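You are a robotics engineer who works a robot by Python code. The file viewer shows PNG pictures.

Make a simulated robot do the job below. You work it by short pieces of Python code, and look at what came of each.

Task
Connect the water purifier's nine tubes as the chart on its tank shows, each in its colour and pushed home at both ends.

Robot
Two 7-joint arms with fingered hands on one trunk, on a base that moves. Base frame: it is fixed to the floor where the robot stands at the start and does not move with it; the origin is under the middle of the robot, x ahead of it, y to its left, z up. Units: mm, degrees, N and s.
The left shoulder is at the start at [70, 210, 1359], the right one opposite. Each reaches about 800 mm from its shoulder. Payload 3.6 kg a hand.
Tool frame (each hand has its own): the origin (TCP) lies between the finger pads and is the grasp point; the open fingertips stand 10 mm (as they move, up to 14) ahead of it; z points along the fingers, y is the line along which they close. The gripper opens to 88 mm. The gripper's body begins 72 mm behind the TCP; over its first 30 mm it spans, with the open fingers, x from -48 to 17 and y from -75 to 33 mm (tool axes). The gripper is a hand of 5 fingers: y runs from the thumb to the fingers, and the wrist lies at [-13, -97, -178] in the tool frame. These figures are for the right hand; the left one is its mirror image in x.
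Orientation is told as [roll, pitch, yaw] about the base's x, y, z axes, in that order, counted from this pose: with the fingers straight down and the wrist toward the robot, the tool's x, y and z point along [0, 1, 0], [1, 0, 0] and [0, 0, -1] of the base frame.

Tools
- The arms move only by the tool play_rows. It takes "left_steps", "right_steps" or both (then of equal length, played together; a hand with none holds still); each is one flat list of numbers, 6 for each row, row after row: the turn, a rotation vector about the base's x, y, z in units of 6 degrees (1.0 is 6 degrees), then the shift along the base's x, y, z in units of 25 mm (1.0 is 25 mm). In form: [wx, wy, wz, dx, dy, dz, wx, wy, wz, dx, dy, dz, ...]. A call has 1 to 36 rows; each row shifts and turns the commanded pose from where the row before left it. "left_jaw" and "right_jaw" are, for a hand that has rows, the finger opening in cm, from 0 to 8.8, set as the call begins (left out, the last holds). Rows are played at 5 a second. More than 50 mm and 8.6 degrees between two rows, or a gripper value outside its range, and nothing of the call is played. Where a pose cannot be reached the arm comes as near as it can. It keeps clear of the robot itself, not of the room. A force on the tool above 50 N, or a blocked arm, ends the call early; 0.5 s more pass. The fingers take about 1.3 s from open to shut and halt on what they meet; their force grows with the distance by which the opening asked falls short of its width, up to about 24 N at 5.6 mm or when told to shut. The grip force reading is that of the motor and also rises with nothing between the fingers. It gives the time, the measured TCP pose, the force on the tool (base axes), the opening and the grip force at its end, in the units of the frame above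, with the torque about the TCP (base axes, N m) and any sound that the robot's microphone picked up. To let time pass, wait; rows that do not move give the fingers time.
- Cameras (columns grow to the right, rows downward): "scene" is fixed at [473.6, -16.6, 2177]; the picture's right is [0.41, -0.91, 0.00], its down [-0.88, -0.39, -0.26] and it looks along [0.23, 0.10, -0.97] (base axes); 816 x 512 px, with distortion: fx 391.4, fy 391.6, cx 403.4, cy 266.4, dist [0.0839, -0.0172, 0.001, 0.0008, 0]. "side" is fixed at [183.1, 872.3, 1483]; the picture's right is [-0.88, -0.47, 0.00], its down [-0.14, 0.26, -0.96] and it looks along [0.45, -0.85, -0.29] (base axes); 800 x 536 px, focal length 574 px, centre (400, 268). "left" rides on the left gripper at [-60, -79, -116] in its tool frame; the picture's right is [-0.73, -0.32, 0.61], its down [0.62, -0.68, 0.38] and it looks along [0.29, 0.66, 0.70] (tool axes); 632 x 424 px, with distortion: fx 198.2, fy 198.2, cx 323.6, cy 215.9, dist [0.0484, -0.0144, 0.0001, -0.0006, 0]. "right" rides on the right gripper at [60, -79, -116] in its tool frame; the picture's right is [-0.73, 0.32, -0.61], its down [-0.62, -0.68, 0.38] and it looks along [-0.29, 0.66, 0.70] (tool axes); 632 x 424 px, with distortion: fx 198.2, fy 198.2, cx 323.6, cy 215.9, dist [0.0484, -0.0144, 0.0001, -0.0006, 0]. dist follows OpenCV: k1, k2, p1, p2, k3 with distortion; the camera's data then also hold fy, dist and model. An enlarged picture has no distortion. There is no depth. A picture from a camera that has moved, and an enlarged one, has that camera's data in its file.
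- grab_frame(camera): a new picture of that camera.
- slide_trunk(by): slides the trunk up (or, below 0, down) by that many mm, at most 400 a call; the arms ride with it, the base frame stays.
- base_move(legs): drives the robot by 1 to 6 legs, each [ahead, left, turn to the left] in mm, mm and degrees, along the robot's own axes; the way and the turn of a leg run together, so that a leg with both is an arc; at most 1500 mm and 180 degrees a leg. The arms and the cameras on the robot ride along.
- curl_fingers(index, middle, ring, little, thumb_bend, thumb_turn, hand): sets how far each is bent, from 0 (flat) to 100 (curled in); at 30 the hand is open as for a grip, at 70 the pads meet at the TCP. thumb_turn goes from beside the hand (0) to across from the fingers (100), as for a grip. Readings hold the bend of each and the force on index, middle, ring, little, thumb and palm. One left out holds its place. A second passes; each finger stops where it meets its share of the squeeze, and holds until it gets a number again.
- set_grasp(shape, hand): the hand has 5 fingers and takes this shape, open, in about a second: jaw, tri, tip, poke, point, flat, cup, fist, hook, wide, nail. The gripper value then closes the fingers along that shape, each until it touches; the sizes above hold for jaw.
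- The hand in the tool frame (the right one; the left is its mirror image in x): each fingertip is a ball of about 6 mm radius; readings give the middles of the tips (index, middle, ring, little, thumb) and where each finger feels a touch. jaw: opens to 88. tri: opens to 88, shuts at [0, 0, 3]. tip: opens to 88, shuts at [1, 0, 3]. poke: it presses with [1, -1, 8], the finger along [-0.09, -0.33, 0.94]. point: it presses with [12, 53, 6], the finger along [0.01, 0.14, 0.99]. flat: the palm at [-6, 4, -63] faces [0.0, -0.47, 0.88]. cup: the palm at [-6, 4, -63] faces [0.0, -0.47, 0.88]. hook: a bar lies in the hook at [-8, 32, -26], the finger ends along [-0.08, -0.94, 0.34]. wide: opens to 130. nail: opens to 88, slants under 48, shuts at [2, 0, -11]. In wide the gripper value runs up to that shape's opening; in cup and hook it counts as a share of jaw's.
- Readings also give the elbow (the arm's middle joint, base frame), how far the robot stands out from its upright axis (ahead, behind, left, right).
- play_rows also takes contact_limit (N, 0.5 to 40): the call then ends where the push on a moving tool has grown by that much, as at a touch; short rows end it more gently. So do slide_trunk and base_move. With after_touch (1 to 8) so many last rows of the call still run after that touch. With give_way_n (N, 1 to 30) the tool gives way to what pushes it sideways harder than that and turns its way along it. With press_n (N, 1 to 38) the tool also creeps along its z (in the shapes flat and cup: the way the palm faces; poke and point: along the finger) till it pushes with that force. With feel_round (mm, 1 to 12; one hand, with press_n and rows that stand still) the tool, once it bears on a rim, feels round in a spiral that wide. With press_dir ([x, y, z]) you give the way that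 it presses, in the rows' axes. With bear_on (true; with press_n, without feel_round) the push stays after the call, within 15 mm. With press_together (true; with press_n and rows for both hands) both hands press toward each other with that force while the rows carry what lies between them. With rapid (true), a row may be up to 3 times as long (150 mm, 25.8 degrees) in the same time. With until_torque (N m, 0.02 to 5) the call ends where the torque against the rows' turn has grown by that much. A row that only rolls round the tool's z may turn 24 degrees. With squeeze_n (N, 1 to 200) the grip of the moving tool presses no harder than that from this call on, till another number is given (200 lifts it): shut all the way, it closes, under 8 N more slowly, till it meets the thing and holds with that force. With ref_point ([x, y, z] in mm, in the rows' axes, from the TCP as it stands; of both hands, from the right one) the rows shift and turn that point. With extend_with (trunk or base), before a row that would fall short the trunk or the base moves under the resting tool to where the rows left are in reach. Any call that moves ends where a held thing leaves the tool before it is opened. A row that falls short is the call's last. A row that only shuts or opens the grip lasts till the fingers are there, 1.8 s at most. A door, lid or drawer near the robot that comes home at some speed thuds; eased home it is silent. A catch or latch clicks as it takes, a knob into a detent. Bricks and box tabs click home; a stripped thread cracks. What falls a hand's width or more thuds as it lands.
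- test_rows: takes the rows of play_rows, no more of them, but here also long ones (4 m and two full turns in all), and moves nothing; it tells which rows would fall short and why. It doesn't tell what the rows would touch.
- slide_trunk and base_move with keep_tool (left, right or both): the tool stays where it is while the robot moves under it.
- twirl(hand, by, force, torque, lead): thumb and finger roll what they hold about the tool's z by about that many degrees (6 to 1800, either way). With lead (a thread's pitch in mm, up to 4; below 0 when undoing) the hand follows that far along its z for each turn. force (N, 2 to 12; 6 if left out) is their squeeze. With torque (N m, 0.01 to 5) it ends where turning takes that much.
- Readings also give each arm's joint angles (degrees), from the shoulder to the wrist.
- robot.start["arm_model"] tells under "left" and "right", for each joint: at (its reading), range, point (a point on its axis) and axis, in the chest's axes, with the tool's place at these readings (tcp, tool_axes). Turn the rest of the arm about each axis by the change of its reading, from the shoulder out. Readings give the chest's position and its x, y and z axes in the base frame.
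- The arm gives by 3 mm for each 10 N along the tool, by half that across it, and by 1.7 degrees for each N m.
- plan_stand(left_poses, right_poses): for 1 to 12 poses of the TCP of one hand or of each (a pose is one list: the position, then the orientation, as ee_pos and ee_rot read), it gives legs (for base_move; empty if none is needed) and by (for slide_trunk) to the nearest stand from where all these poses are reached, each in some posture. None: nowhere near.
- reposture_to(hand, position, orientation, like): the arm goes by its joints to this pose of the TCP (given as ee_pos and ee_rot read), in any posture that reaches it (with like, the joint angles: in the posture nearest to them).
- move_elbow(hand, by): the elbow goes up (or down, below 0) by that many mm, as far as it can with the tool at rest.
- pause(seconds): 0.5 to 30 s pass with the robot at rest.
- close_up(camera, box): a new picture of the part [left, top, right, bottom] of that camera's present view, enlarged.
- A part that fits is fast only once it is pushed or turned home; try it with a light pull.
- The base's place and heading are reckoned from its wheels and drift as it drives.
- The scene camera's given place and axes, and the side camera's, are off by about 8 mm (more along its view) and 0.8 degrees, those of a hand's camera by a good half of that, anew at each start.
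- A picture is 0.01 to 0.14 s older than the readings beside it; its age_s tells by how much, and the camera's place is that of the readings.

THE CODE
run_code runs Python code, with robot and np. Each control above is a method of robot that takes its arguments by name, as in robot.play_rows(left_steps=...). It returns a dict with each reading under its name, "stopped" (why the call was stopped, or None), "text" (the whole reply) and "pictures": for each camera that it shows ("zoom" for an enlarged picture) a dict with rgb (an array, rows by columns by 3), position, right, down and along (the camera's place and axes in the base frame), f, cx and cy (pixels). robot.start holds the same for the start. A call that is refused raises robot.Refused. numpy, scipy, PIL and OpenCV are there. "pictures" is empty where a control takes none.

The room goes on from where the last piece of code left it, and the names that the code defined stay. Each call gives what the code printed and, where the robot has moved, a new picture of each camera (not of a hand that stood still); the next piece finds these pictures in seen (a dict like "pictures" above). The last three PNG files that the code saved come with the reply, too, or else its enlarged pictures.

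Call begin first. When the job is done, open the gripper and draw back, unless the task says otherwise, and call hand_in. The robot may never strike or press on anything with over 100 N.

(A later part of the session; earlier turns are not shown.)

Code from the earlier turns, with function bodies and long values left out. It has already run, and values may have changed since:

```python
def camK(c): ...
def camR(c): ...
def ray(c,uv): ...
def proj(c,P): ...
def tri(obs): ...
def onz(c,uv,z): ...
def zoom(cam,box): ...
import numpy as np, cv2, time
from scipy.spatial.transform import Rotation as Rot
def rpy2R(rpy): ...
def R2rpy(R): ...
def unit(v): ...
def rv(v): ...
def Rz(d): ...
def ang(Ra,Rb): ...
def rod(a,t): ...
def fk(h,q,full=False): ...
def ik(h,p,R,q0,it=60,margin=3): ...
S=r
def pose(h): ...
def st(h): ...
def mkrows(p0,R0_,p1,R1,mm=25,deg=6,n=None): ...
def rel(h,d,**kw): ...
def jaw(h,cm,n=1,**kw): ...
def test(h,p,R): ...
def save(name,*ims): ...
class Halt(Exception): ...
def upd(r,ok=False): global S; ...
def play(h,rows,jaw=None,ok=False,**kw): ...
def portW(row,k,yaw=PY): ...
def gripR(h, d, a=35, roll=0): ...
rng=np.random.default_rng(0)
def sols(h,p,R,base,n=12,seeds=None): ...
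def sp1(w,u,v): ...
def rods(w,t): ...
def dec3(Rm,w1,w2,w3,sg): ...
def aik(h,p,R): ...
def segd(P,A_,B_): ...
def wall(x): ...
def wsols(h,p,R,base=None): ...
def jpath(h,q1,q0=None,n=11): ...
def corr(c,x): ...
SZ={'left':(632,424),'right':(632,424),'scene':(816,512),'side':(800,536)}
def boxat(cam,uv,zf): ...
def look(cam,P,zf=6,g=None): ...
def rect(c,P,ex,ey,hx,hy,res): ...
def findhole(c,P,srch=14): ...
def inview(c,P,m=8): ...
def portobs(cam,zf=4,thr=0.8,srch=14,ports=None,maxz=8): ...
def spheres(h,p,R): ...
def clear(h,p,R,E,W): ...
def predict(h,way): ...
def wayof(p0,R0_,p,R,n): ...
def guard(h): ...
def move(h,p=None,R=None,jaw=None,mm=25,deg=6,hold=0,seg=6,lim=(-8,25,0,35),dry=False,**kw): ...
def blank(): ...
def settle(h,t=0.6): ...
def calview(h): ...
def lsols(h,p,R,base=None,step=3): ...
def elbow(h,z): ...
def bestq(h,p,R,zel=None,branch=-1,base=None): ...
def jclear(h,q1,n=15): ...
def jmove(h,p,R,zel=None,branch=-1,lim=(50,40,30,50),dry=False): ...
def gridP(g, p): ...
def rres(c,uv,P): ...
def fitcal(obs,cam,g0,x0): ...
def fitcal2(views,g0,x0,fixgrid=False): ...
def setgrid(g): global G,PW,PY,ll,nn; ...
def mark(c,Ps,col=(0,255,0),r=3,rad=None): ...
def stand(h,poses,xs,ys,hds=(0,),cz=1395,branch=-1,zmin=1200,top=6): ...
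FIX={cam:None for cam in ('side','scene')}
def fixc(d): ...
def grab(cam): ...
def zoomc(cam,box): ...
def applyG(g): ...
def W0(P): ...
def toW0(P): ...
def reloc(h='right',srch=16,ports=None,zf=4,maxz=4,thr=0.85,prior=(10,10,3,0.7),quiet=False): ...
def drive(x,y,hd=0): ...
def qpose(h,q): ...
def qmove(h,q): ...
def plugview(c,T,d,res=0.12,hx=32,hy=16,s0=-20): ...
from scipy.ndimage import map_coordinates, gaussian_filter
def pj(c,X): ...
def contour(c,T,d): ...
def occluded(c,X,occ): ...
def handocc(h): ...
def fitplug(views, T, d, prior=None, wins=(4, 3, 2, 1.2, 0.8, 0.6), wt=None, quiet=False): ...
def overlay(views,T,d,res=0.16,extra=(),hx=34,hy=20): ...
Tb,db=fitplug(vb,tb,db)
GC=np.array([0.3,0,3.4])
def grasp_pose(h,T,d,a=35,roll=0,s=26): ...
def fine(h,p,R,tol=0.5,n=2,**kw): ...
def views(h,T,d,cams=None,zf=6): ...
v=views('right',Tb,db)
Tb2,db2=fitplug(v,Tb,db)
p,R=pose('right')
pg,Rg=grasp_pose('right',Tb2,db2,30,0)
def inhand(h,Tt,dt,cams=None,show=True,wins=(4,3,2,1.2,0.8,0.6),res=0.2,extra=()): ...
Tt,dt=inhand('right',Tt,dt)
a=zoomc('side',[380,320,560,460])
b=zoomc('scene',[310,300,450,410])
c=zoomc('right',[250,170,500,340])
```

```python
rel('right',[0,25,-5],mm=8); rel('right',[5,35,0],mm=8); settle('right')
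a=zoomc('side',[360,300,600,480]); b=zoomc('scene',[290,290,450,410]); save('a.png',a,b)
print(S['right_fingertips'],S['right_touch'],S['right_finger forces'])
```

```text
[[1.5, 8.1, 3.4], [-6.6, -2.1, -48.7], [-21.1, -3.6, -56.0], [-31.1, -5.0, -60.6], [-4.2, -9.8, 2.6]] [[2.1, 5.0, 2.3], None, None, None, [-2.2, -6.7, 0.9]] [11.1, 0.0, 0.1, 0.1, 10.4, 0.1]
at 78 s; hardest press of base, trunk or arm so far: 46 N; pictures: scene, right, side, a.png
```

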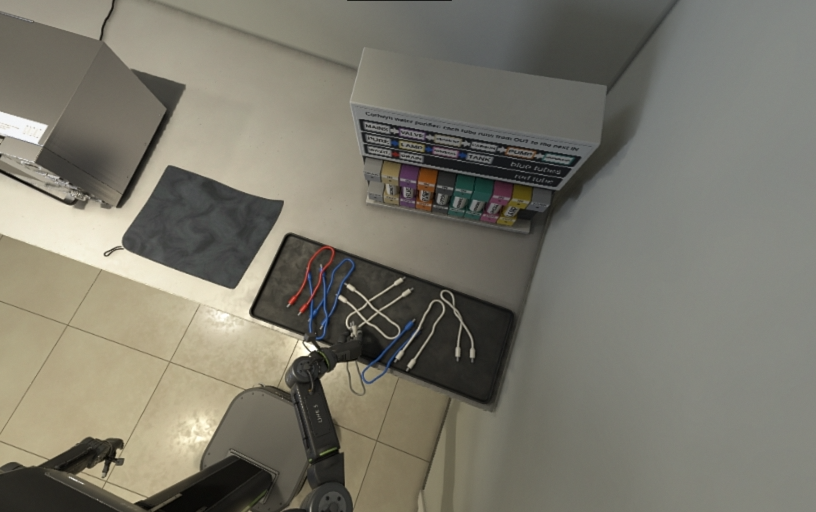

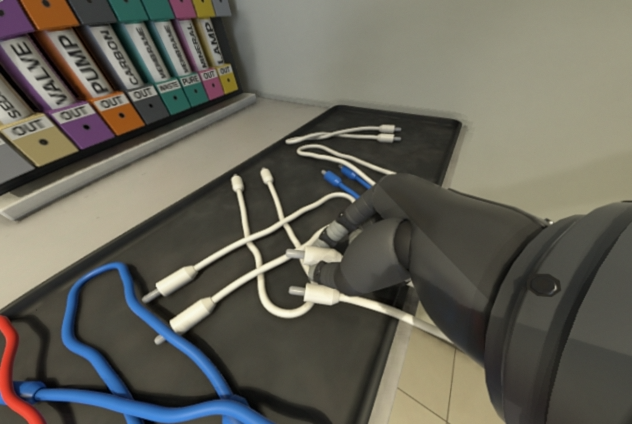

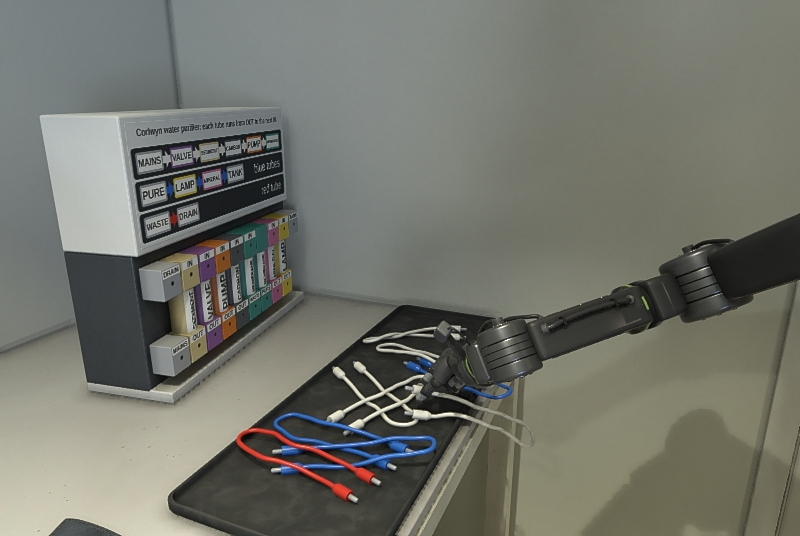

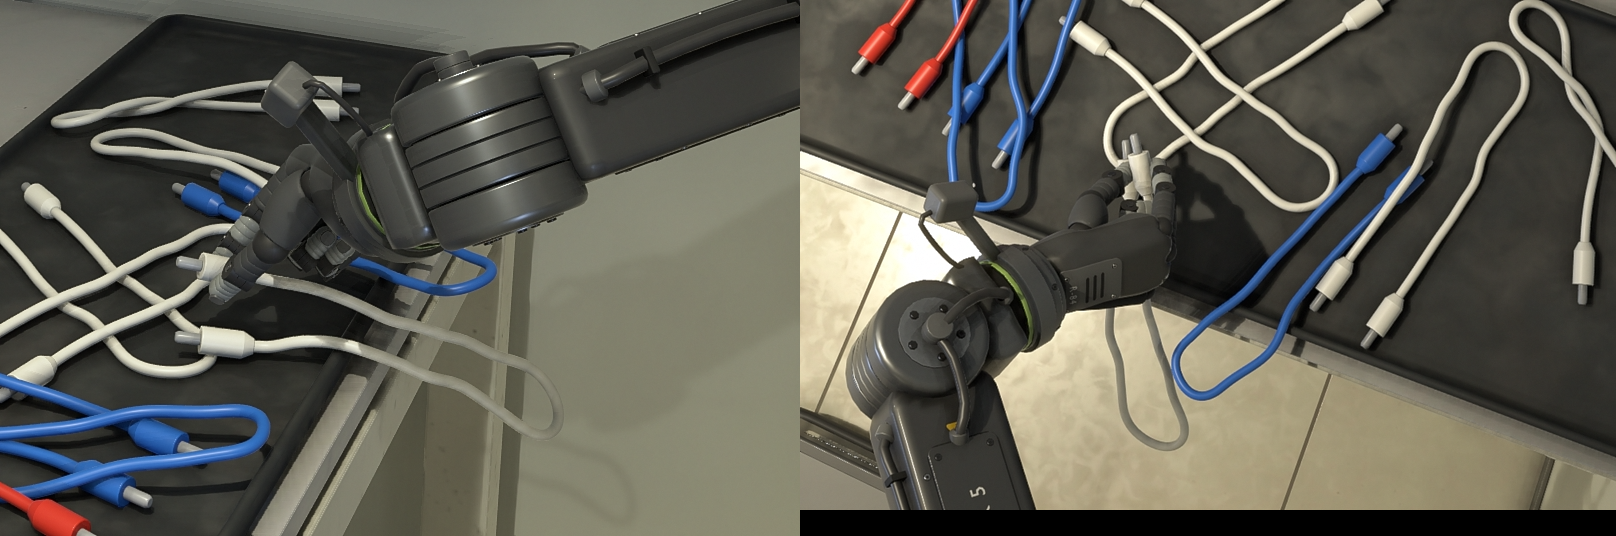

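```python
move('right',pose('right')[0]+[40,0,110]); print(S['right_fingertips'],S['right_touch'],S['right_finger forces'])
drive(170,400); settle('right'); st('right'); print(S['right_fingertips'],S['right_touch'],S['right_finger forces'])
p,R=pose('right')
a=look('side',p+[-60,0,-50],2.5); b=look('right',p,5); save('a.png',a,b)
```

```text
[[1.5, 8.1, 3.4], [-6.6, -2.1, -48.7], [-21.1, -3.6, -56.0], [-31.1, -5.0, -60.6], [-4.6, -9.8, 1.7]] [[1.9, 5.1, 2.6], None, None, None, [-1.6, -7.6, -0.6]] [11.8, 0.0, 0.0, 0.0, 11.8, 0.1]
base [166.9, 401.2, -0.1]
right t 84.1 p [803.3, 125.3, 1152.4] rot [42.5, 0.2, -73.5] F [0.0, 0.2, -0.8] M [-0.01, -0.03, 0.0] open 2.7 grip 10.8 
   q [57.9, 46.3, -68.4, 97.8, 15.0, -80.9, 139.8] elbow [430.3, -12.2, 1283.5]
[[2.1, 7.0, 4.3], [-6.6, -2.1, -48.7], [-21.1, -3.6, -56.0], [-31.1, -5.0, -60.6], [-2.6, -8.5, 1.8]] [[1.8, 5.4, -1.5], None, None, None, [-2.4, -7.5, -1.7]] [11.0, 0.0, 0.1, 0.0, 11.0, 0.0]
at 84 s; hardest press of base, trunk or arm so far: 46 N; pictures: scene, right, left, side, a.png
```

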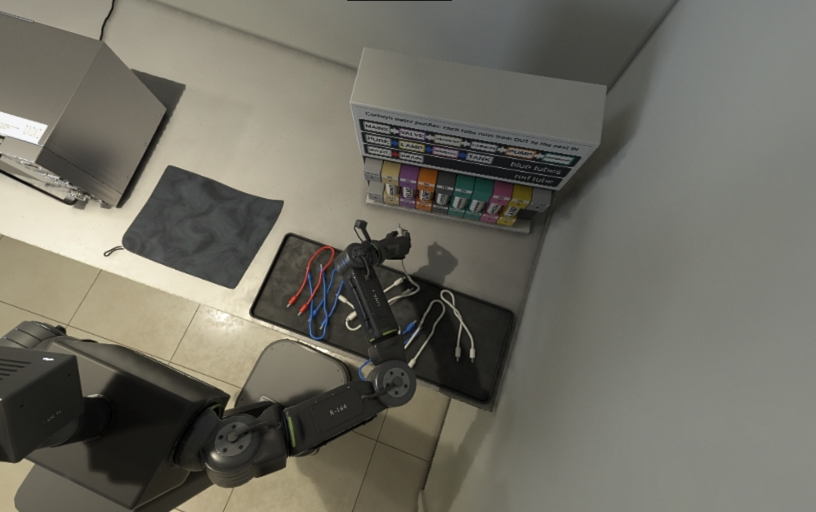

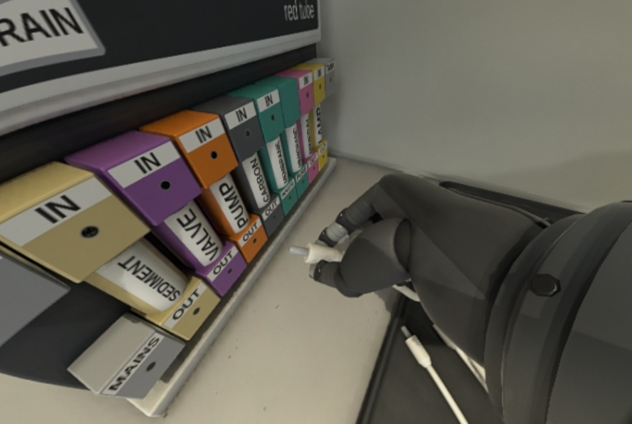

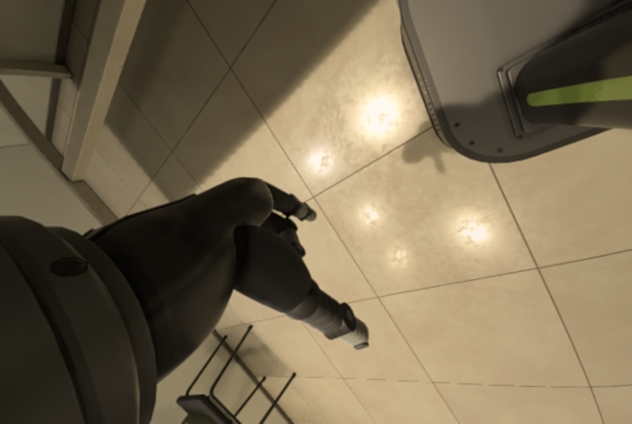

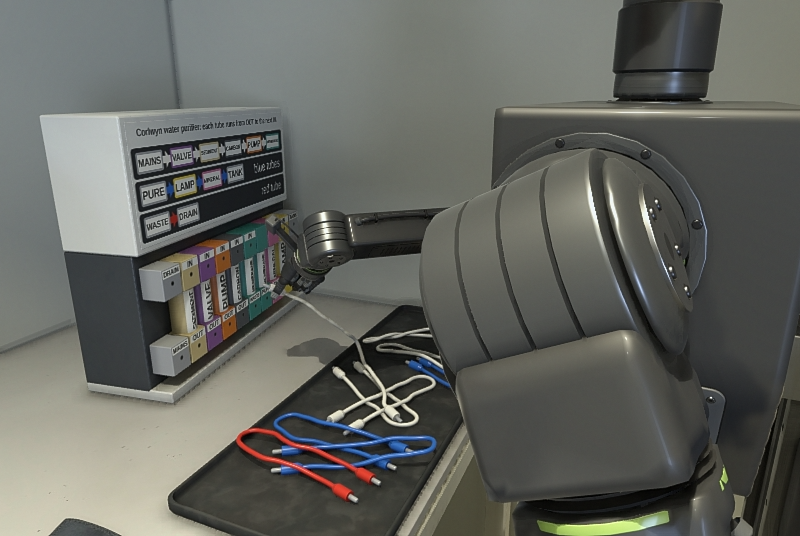

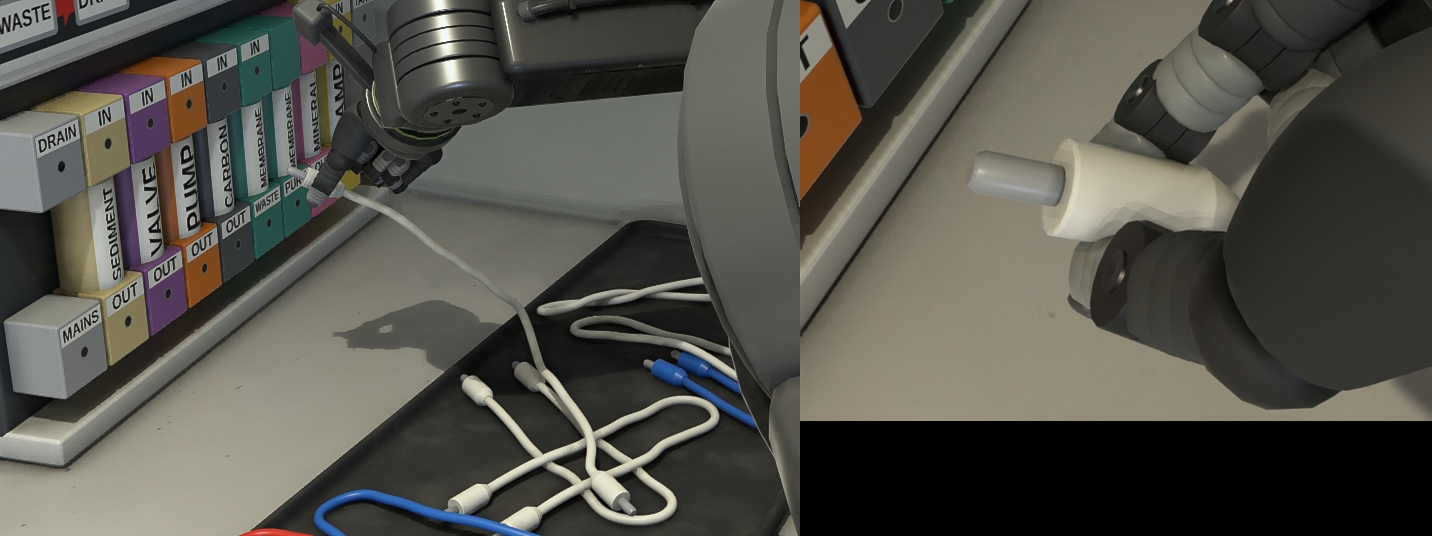

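```python
reloc(maxz=3)
p,R=pose('right')
move('right',[790,150,1290],gripR('right',Rz(10)@[1,0,0],43,25)); settle('right',1.0); st('right'); print(S['right_fingertips'],S['right_touch'],S['right_finger forces'])
p,R=pose('right')
a=look('side',p+[-60,0,-130],2); b=look('right',p,5); save('a.png',a,b)
```

```text
reloc 4 holes, change [-6.49 -2.4  -0.02 -0.08] rms 0.03 G [ 903.08  252.53 1059.07   12.32]
  off target by 4.2 mm 0.4 deg [ 0.1 -2.7 -3.2]
right t 87.0 p [790.3, 147.4, 1286.8] rot [42.8, 24.7, -80.2] F [-1.2, -0.9, -0.8] M [0.0, 0.01, -0.01] open 2.2 grip 24.0 
   q [90.6, 52.2, -83.7, 101.0, 56.1, -81.8, 152.3] elbow [438.9, -36.1, 1405.5]
[[2.2, 4.2, 3.3], [-6.6, -2.1, -48.7], [-21.1, -3.6, -56.0], [-31.1, -5.0, -60.6], [-4.5, -7.3, 0.3]] [[0.9, 5.8, -3.8], None, None, None, [-3.0, -5.8, -5.1]] [22.8, 0.1, 0.0, 0.0, 22.6, 0.0]
at 87 s; hardest press of base, trunk or arm so far: 46 N; pictures: scene, right, side, a.png
```

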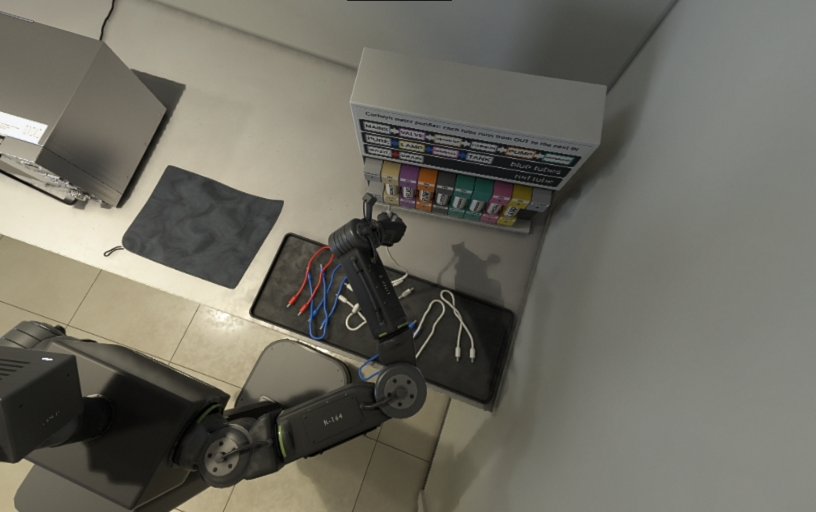

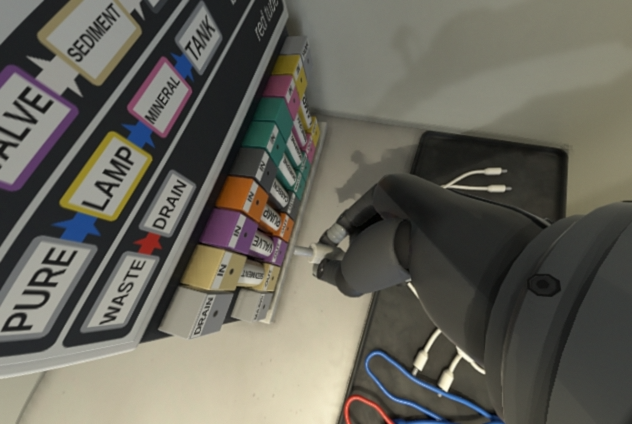

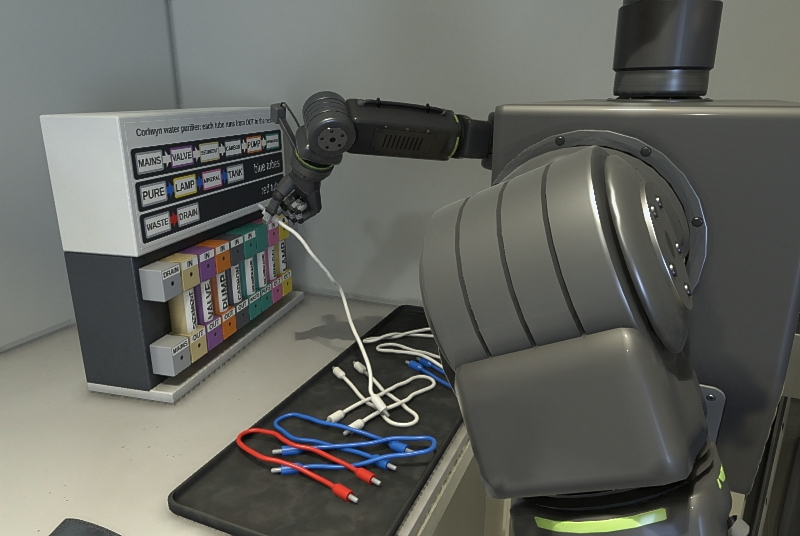

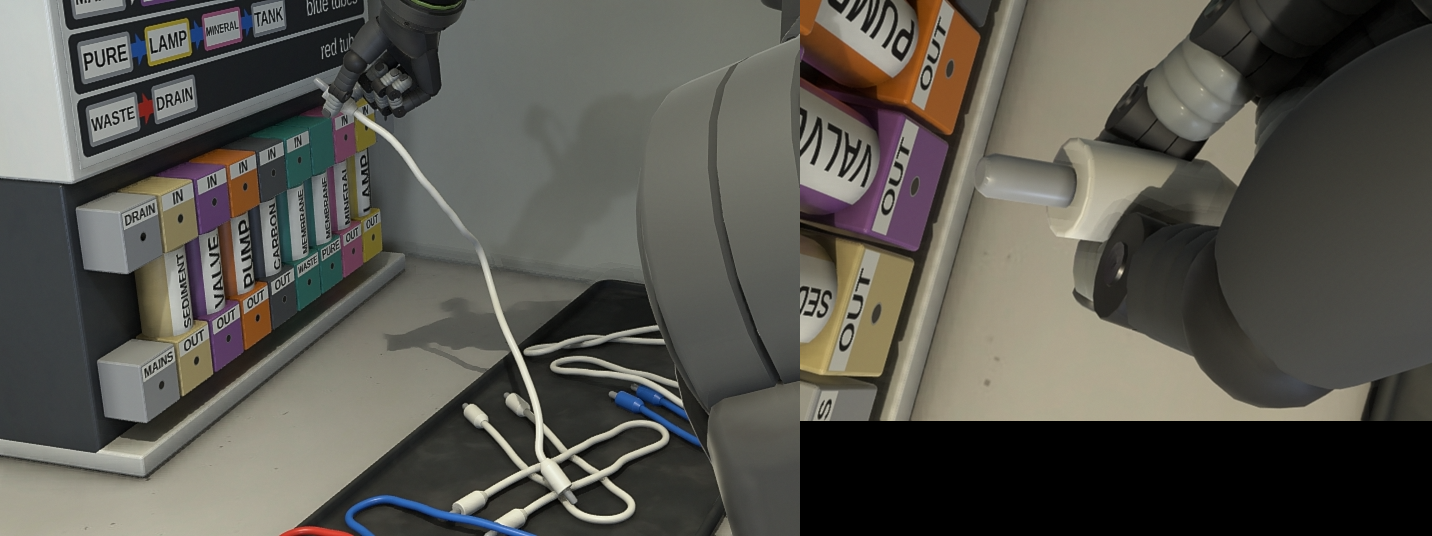

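```python
R1=gripR('right',Rz(70)@[1,0,0],25,25)
move('right',[740,100,1400],R1,dry=True)
move('right',[740,100,1400],R1,mm=20,seg=12); settle('right',1.5); st('right'); print(S['right_fingertips'],S['right_touch'],S['right_finger forces'])
p,R=pose('right')
a=look('side',p+[-20,0,-200],1.5); b=look('right',p,5); save('a.png',a,b)
```

```text
clear [285.   352.54 157.35 187.35] margin 1 [ 122.65   51.82 -108.49   71.69  113.06  -80.     51.66] [ 413.9   -35.82 1506.18] every row is in reach
right t 91.6 p [741.7, 100.4, 1401.4] rot [25.3, 25.4, -19.7] F [-0.2, -0.4, -0.5] M [0.01, 0.0, 0.01] open 2.1 grip 24.0 
   q [123.5, 51.4, -109.6, 70.9, 114.4, -80.0, 51.0] elbow [414.7, -33.9, 1508.4]
[[1.8, 1.8, 1.6], [-6.6, -2.1, -48.7], [-21.1, -3.6, -56.0], [-31.1, -5.0, -60.6], [-3.5, -3.9, 0.4]] [[0.9, 5.4, -5.8], None, None, None, [-1.7, -5.2, -7.2]] [25.4, 0.0, 0.0, 0.1, 24.5, 0.0]
at 92 s; hardest press of base, trunk or arm so far: 46 N; pictures: scene, right, side, a.png
```

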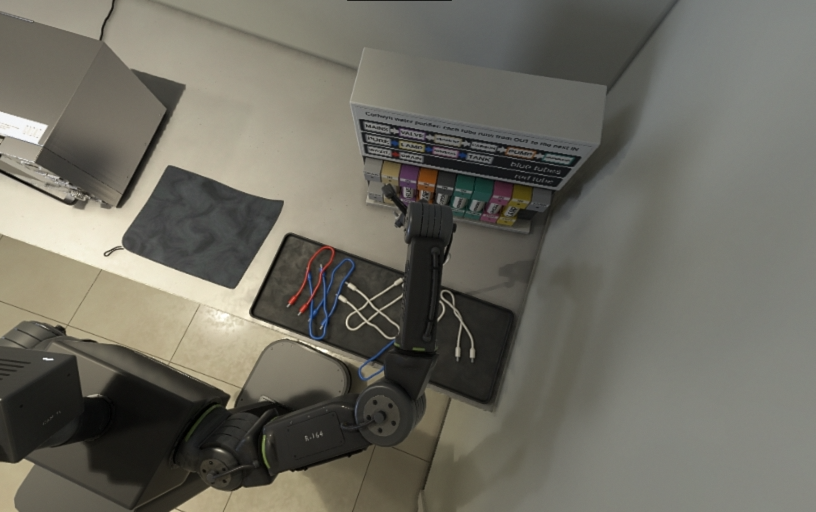

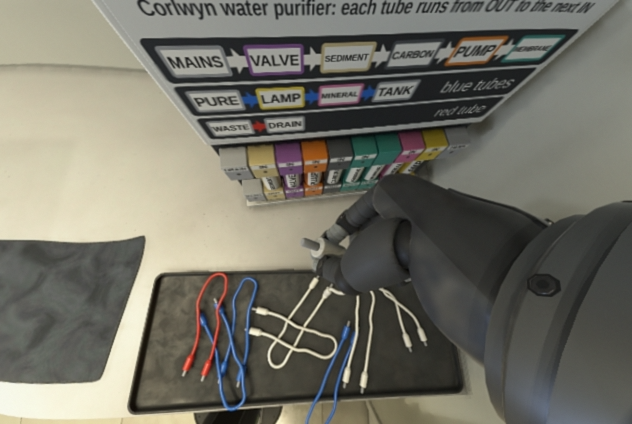

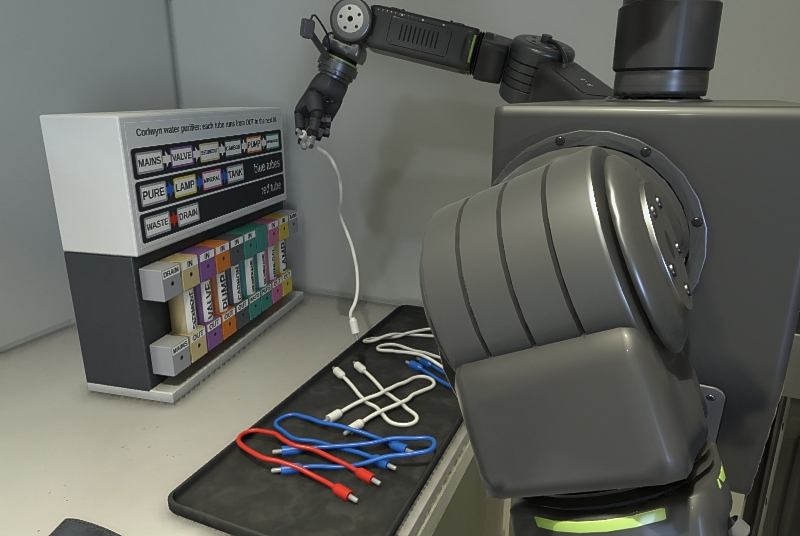

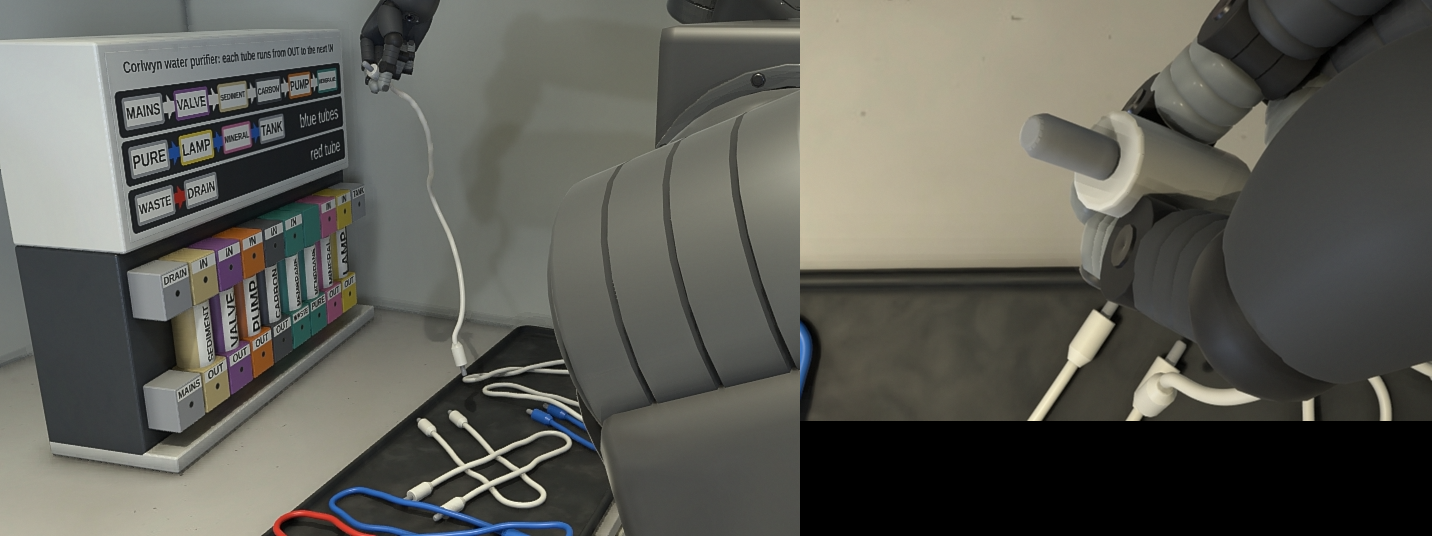

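```python
drive(240,310); settle('right'); reloc(maxz=2); st('right')
R1=gripR('right',Rz(85)@[1,0,0],20,15)
move('right',[850,-30,1330],R1,mm=15,seg=12); settle('right',1.0)
a=look('side',[850,-30,1150],1.8); save('a.png',a)
```

```text
base [234.2, 309.4, -0.2]
reloc 12 holes, change [ 0.11  3.43  0.35 -0.01] rms 0.05 G [ 903.19  255.96 1059.42   12.3 ]
right t 99.2 p [814.2, 10.0, 1401.9] rot [25.3, 25.4, -19.7] F [0.9, 0.1, 0.1] M [0.07, -0.04, 0.0] open 1.8 grip 24.4 
   q [123.5, 51.4, -109.6, 70.9, 114.4, -80.0, 51.0] elbow [489.1, -120.5, 1509.0]
at 104 s; hardest press of base, trunk or arm so far: 46 N; pictures: scene, right, left, side, a.png
```

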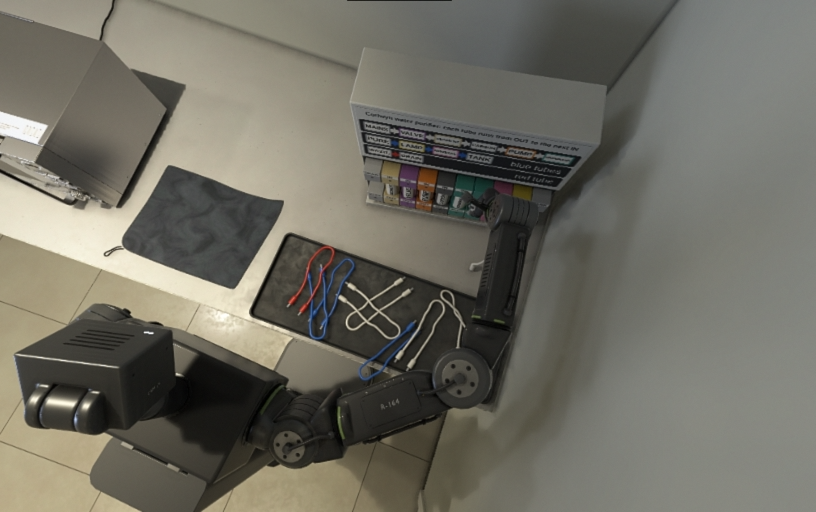

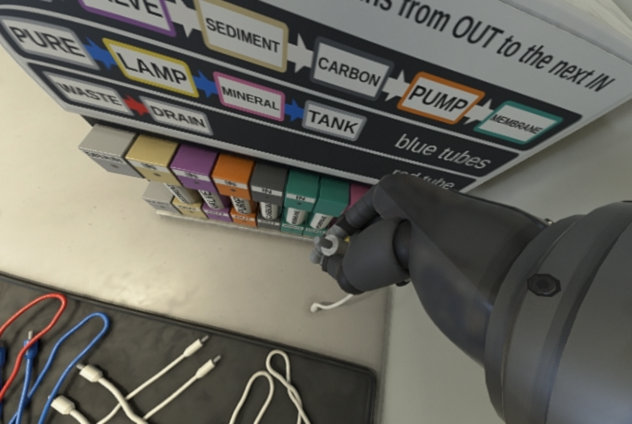

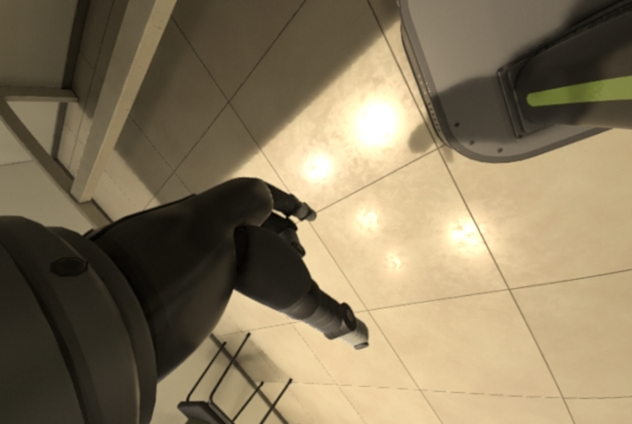

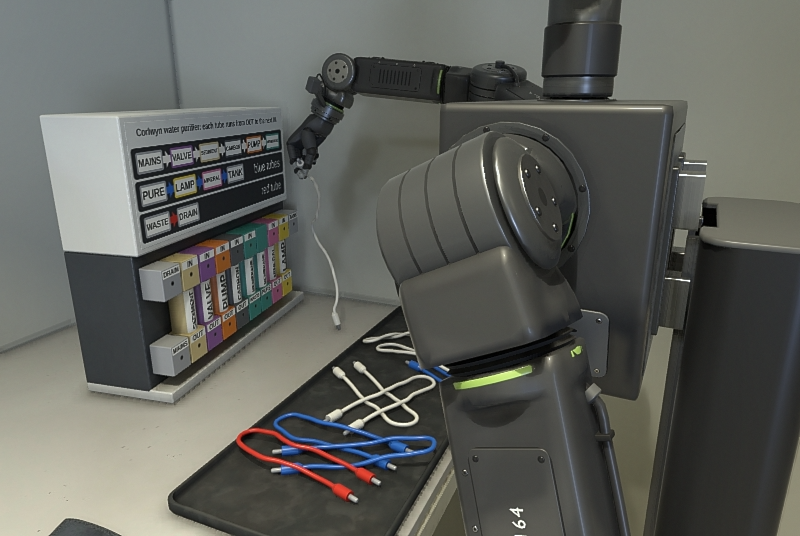

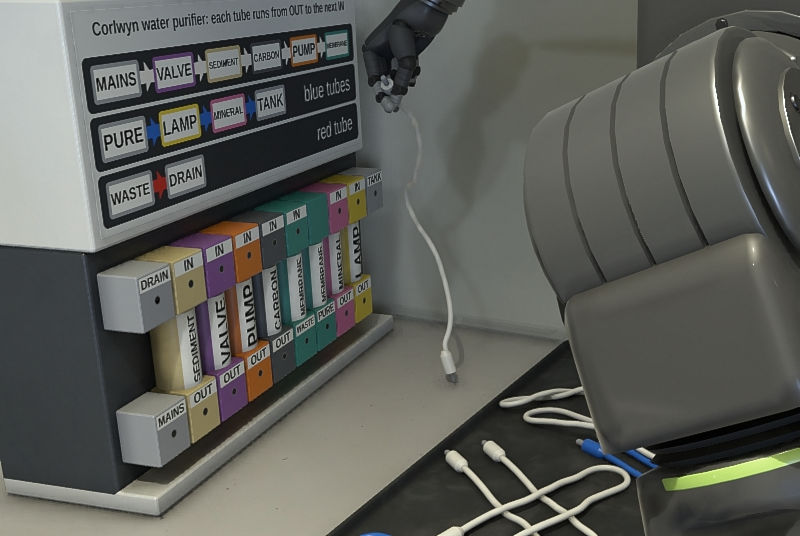

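```python
R2=gripR('right',Rz(90)@[1,0,0],10,5)
move('right',[835,70,1270],gripR('right',Rz(90)@[1,0,0],15,10),mm=15,seg=12)
move('right',[815,190,1140],R2,mm=15,seg=12)
move('right',[805,235,1030],R2,mm=15,seg=12); st('right')
move('right',[805,238,1004],R2,mm=6,contact_limit=4,ok=True); st('right')
jaw('right',3.0,n=4); rel('right',[0,0,70]); settle('right')
a=look('side',[820,130,1000],2.5); save('a.png',a)
```

```text
right t 115.9 p [803.0, 234.9, 1031.3] rot [9.9, 5.0, 0.4] F [1.1, -1.2, -1.3] M [0.01, 0.0, -0.02] open 1.9 grip 24.4 
   q [88.5, 25.8, -123.7, 89.4, 48.1, -39.9, 95.7] elbow [591.7, -13.0, 1374.5]
right t 117.6 p [806.8, 236.2, 1003.7] rot [10.0, 4.9, -0.2] F [-0.4, -0.1, 0.3] M [0.0, 0.02, -0.01] open 1.9 grip 24.0 
   q [84.9, 23.8, -124.1, 85.1, 45.7, -38.2, 97.4] elbow [590.4, -2.0, 1357.1]
at 121 s; hardest press of base, trunk or arm so far: 46 N; pictures: scene, right, side, a.png
```

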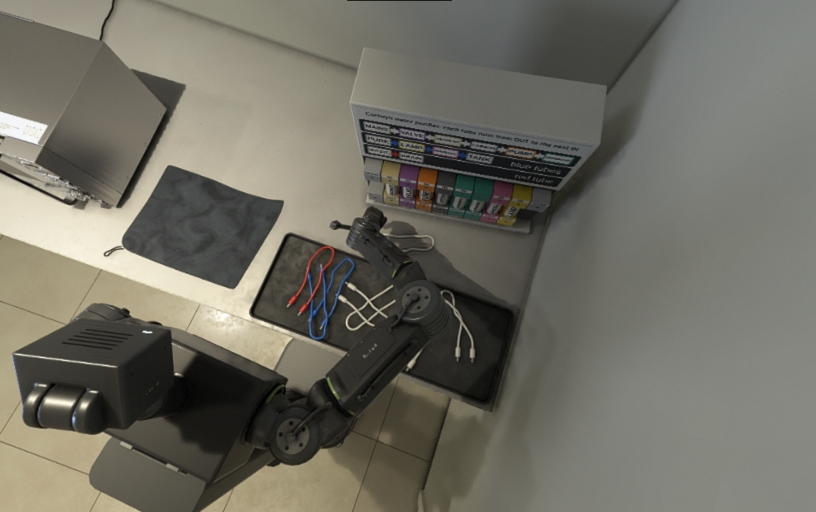

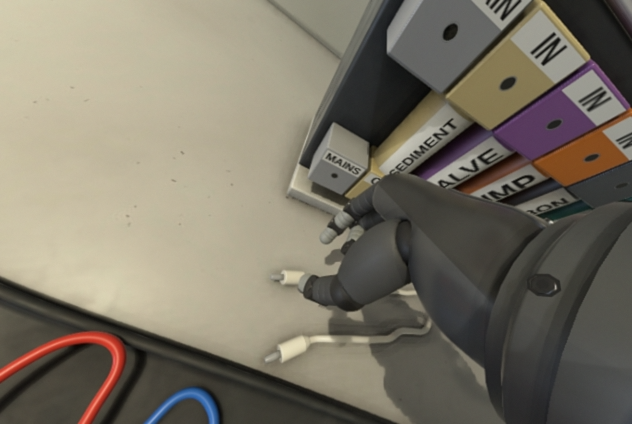

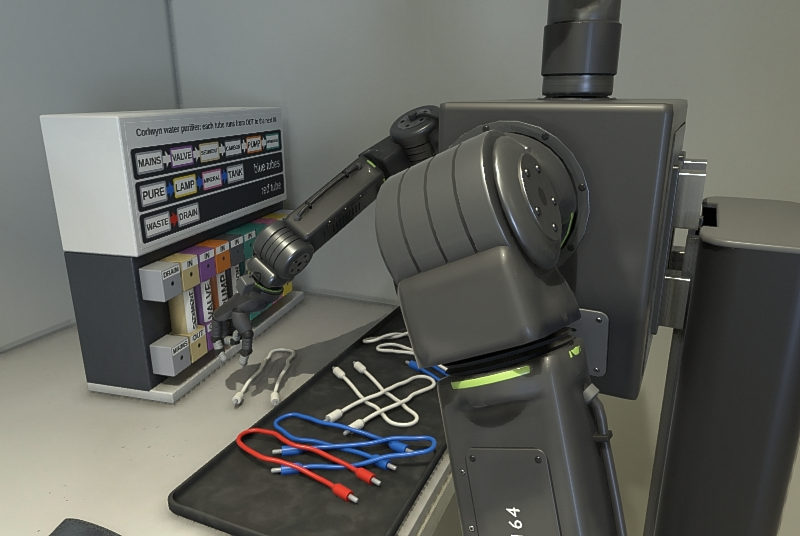

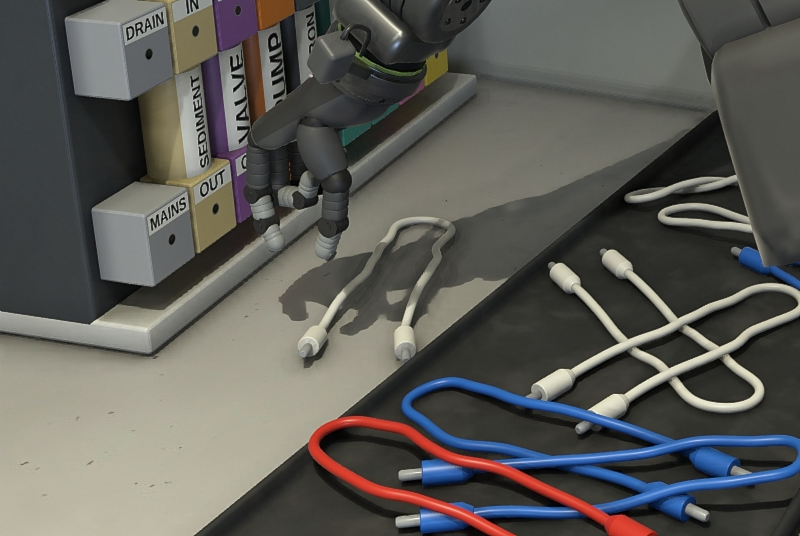

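```python
upd(robot.set_grasp(shape='tri',hand='right'))
for o in (4.0,3.0,2.2,1.4,0.8,0):
    jaw('right',o,n=5); print(o,S['right_opening'],S['right_fingertips'],S['right_bend'],S['right_finger forces'])
jaw('right',1.4,n=5); p,R=pose('right')
a=look('side',p+[0,0,25],6); b=look('right',p,4); save('a.png',a,b)
```

```text
4.0 40.3 [[7.2, 25.9, 2.9], [-7.4, 26.3, 2.5], [-20.9, -5.5, -47.0], [-30.1, -6.3, -52.5], [-0.2, -27.0, 1.9]] [52.0, 52.0, 95.0, 96.0, 51.0, 100.0] [0.1, 0.0, 0.1, 0.0, 0.1, 0.0]
3.0 29.6 [[6.6, 21.1, 2.6], [-7.2, 21.0, 2.8], [-20.4, -6.3, -45.9], [-30.1, -6.3, -52.5], [0.2, -22.3, 1.9]] [56.0, 56.0, 95.0, 96.0, 56.0, 100.0] [0.1, 0.1, 0.0, 0.0, 0.1, 0.0]
2.2 21.4 [[7.5, 17.1, 3.1], [-7.7, 17.1, 3.6], [-21.1, -5.9, -47.0], [-29.6, -7.3, -51.5], [0.4, -17.1, 1.6]] [60.0, 60.0, 95.0, 96.0, 60.0, 100.0] [0.1, 0.0, 0.0, 0.0, 0.1, 0.1]
1.4 14.2 [[6.9, 13.0, 2.9], [-7.1, 13.1, 2.6], [-21.1, -5.9, -47.0], [-31.0, -6.8, -52.5], [-0.6, -13.3, 2.0]] [64.0, 64.0, 95.0, 96.0, 63.0, 100.0] [0.0, 0.0, 0.0, 0.1, 0.0, 0.1]
0.8 8.5 [[8.3, 9.6, 2.6], [-8.4, 9.1, 2.7], [-21.1, -5.9, -47.0], [-31.0, -6.8, -52.5], [-0.5, -11.3, 1.7]] [67.0, 67.0, 95.0, 96.0, 66.0, 100.0] [0.1, 0.0, 0.1, 0.0, 0.0, 0.1]
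0 0.3 [[8.1, 1.2, 2.6], [-7.8, 0.8, 2.0], [-20.8, -5.9, -54.0], [-29.8, -6.3, -58.2], [1.4, 2.7, -0.1]] [71.0, 72.0, 100.0, 100.0, 74.0, 100.0] [0.0, 0.0, 0.0, 0.1, 0.0, 0.0]
at 135 s; hardest press of base, trunk or arm so far: 46 N; pictures: scene, right, side, a.png
```

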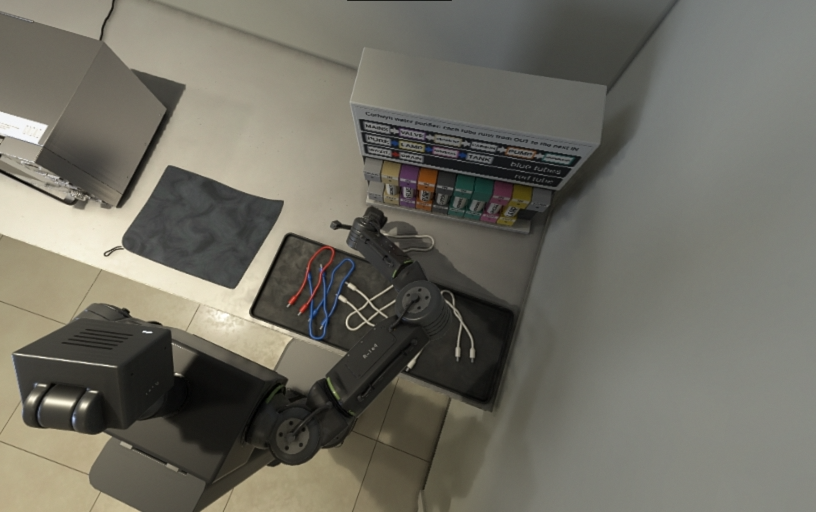

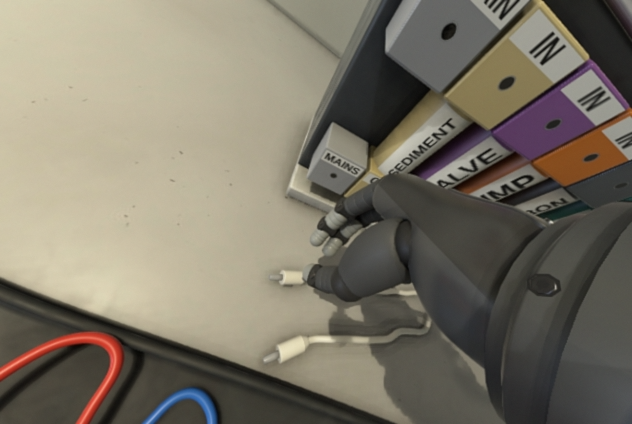

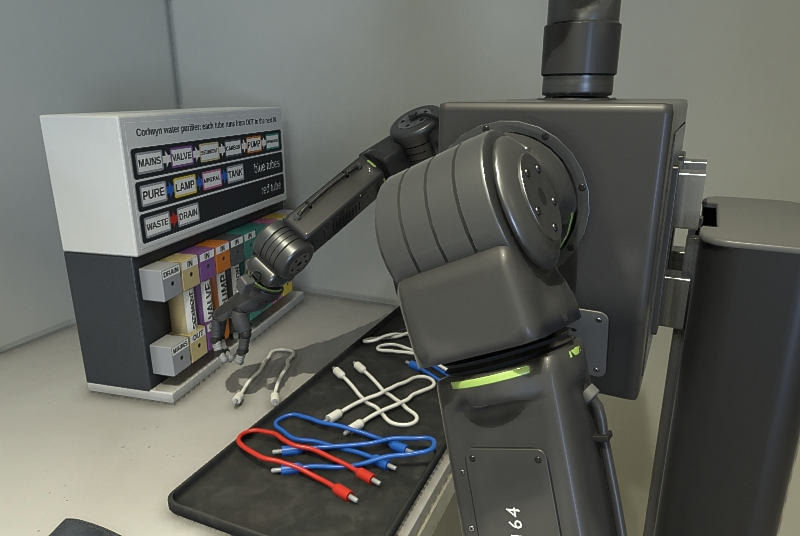

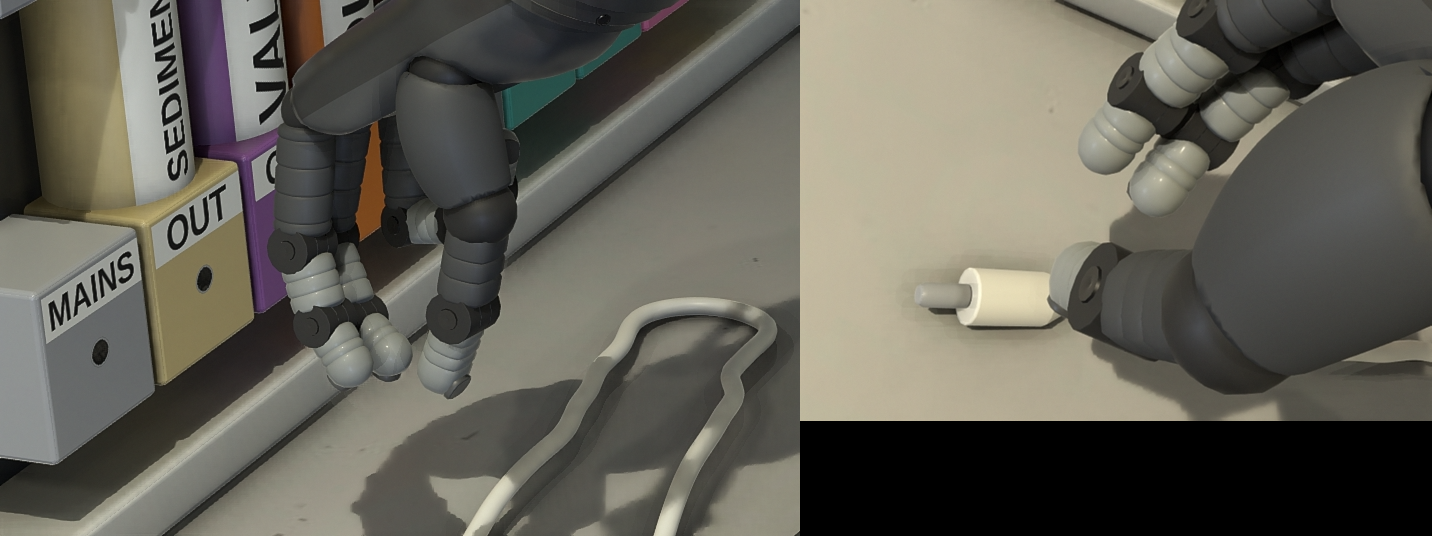

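```python
def gradim(c,sig):
    im=gaussian_filter(np.sqrt(c['rgb'].astype('f4'))*16,(sig,sig,0)); return np.gradient(im,axis=1),np.gradient(im,axis=0)
def coarse(views,T,d,sT=(6,6,1),sA=(12,2),N=1500,axes=None,iters=5):
    # cross-entropy search of plug pose; sT: sigma of the body's middle along axes, sA: sigma of turn about axes[2] and out of that plane
    d=unit(d); C0=T-d*22; A=np.eye(3) if axes is None else np.array(axes); e1=A[2]; e2=unit(np.cross(d,e1))
    mu=np.zeros(5); sg=np.r_[sT,np.radians(sA)]; sg0=sg.copy(); GI={}
    for it in range(iters):
        blur=[1.2,0.9,0.7,0.5,0.4,0.4][it]
        x=mu+rng.standard_normal((N,5))*sg; x[0]=mu
        Rr=Rot.from_rotvec(x[:,3:4]*e1+x[:,4:5]*e2).as_matrix(); Cn=C0+x[:,:3]@A; sc_=np.zeros(N)
        Rm=rv(mu[3]*e1+mu[4]*e2); dm=Rm@d; Cm=C0+mu[:3]@A
        for vi,(c,occ) in enumerate(views):
            pxmm=c['f']/(camR(c)[2]@(C0-c['position'])); gx,gy=gradim(c,max(0.8,blur*pxmm))
            X,Tn,K=contour(c,Cm+dm*22,dm); k=~occluded(c,X,occ); 
            if k.sum()<5: continue
            Xl=(X[k]-Cm)@Rm; Tl=Tn[k]@Rm
            XX=Cn[:,None]+np.einsum('nij,kj->nki',Rr,Xl); uv=pj(c,XX); tt=pj(c,XX+0.1*np.einsum('nij,kj->nki',Rr,Tl))-uv; tt/=np.linalg.norm(tt,axis=-1,keepdims=True)
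            H,W=gx.shape[:2]; u=np.clip(uv[...,0].round().astype(int),0,W-1); v=np.clip(uv[...,1].round().astype(int),0,H-1)
            ins=(uv[...,0]>0)&(uv[...,0]<W-1)&(uv[...,1]>0)&(uv[...,1]<H-1)
            gn=np.linalg.norm(-gx[v,u]*tt[...,1:2]+gy[v,u]*tt[...,0:1],axis=-1); gt=np.linalg.norm(gx[v,u]*tt[...,0:1]+gy[v,u]*tt[...,1:2],axis=-1)
            g=np.maximum(gn-1.5*gt,0)*max(0.8,blur*pxmm); sc_+=(ins*g/(g+15)*np.where(K[k]>=3,1.5,1)).sum(1)
        sc_-=0.25*((x/sg0)**2).sum(1)
        o=np.argsort(-sc_)[:max(8,N//100)]; mu=x[o[0]]; sg=np.maximum(np.sqrt(((x[o]-mu)**2).mean(0))*0.8,sg0*0.04)
    dm=rv(mu[3]*e1+mu[4]*e2)@d; return C0+mu[:3]@A+dm*22,dm
def topview(x0,x1,y0,y1,z=1000,res=0.6,cam='scene',c=None,step=50):
    ctr=np.array([(x0+x1)/2,(y0+y1)/2,z])
    if c is None:
        g=grab(cam); uv=proj(g,[[x,y,z] for x in (x0,x1) for y in (y0,y1)]); W,H=SZ[cam]; e=np.ptp(uv,axis=0); zf=min(6,max(1,min(W/e[0],H/e[1])))
        c=zoomc(cam,boxat(cam,(uv.min(0)+uv.max(0))/2,zf))
    im=rect(c,ctr,np.array([0,-1.,0]),np.array([-1.,0,0]),(y1-y0)/2,(x1-x0)/2,res).copy()
    for x in range(int(np.ceil(x0/step)*step),int(x1)+1,step):
        for y in range(int(np.ceil(y0/step)*step),int(y1)+1,step):
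            cv2.drawMarker(im,(int((y1-y)/res),int((x1-x)/res)),(0,255,0),cv2.MARKER_CROSS,5,1)
        cv2.putText(im,str(x),(0,int((x1-x)/res)+4),0,0.4,(255,255,0))
    for y in range(int(np.ceil(y0/step)*step),int(y1)+1,step): cv2.putText(im,str(y),(int((y1-y)/res)-12,10),0,0.4,(255,255,0))
    return im
def dirv(yaw,pitch=0): return Rz(yaw)@np.array([np.cos(np.radians(pitch)),0,np.sin(np.radians(pitch))])
def locate(T,yaw,cams=('right','side','scene'),h='right',sT=(5,5,1.5),sA=(10,3),pitch=0,zprior=None,show=True,name='a.png'):
    T=np.array(T,float); d=dirv(yaw,pitch); v=views(h,T,d,cams)
    T,d=coarse(v,T,d,sT,sA); pr=None if zprior is None else (lambda T_,d_:[(T_[2]-d_[2]*24-zprior)/0.3,d_[2]/0.02])
    T,d=fitplug(v,T,d,pr,wins=(2,1.2,0.8,0.6))
    if show: save(name,overlay(v,T,d,res=0.25,hx=45,hy=30))
    return T,d
g=grab('right'); t1=onz(g,(271,277),994); b1=onz(g,(303,278),994); t2=onz(g,(265,360),994); b2=onz(g,(310,340),994); print(t1,b1,t2,b2)
T1,d1=locate(t1,np.degrees(np.arctan2(*(t1-b1)[1::-1])),('right','side'))
T2,d2=locate(t2,np.degrees(np.arctan2(*(t2-b2)[1::-1])),('right','side'),name='b.png')
```

```text
[798.19 251.55 994.  ] [813.47 220.64 994.  ] [737.87 221.24 994.  ] [765.67 188.9  994.  ]
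fit T [ 795.14  254.04 1002.93] d [-0.47  0.87  0.17] yaw 118.2 pitch 9.7 ['right 60/64/77', 'side 51/57/64']
fit T [ 737.34  224.38 1001.08] d [-0.65  0.76  0.04] yaw 130.5 pitch 2.1 ['right 61/77/77', 'side 30/43/64']
at 135 s; hardest press of base, trunk or arm so far: 46 N; pictures: a.png, b.png
```

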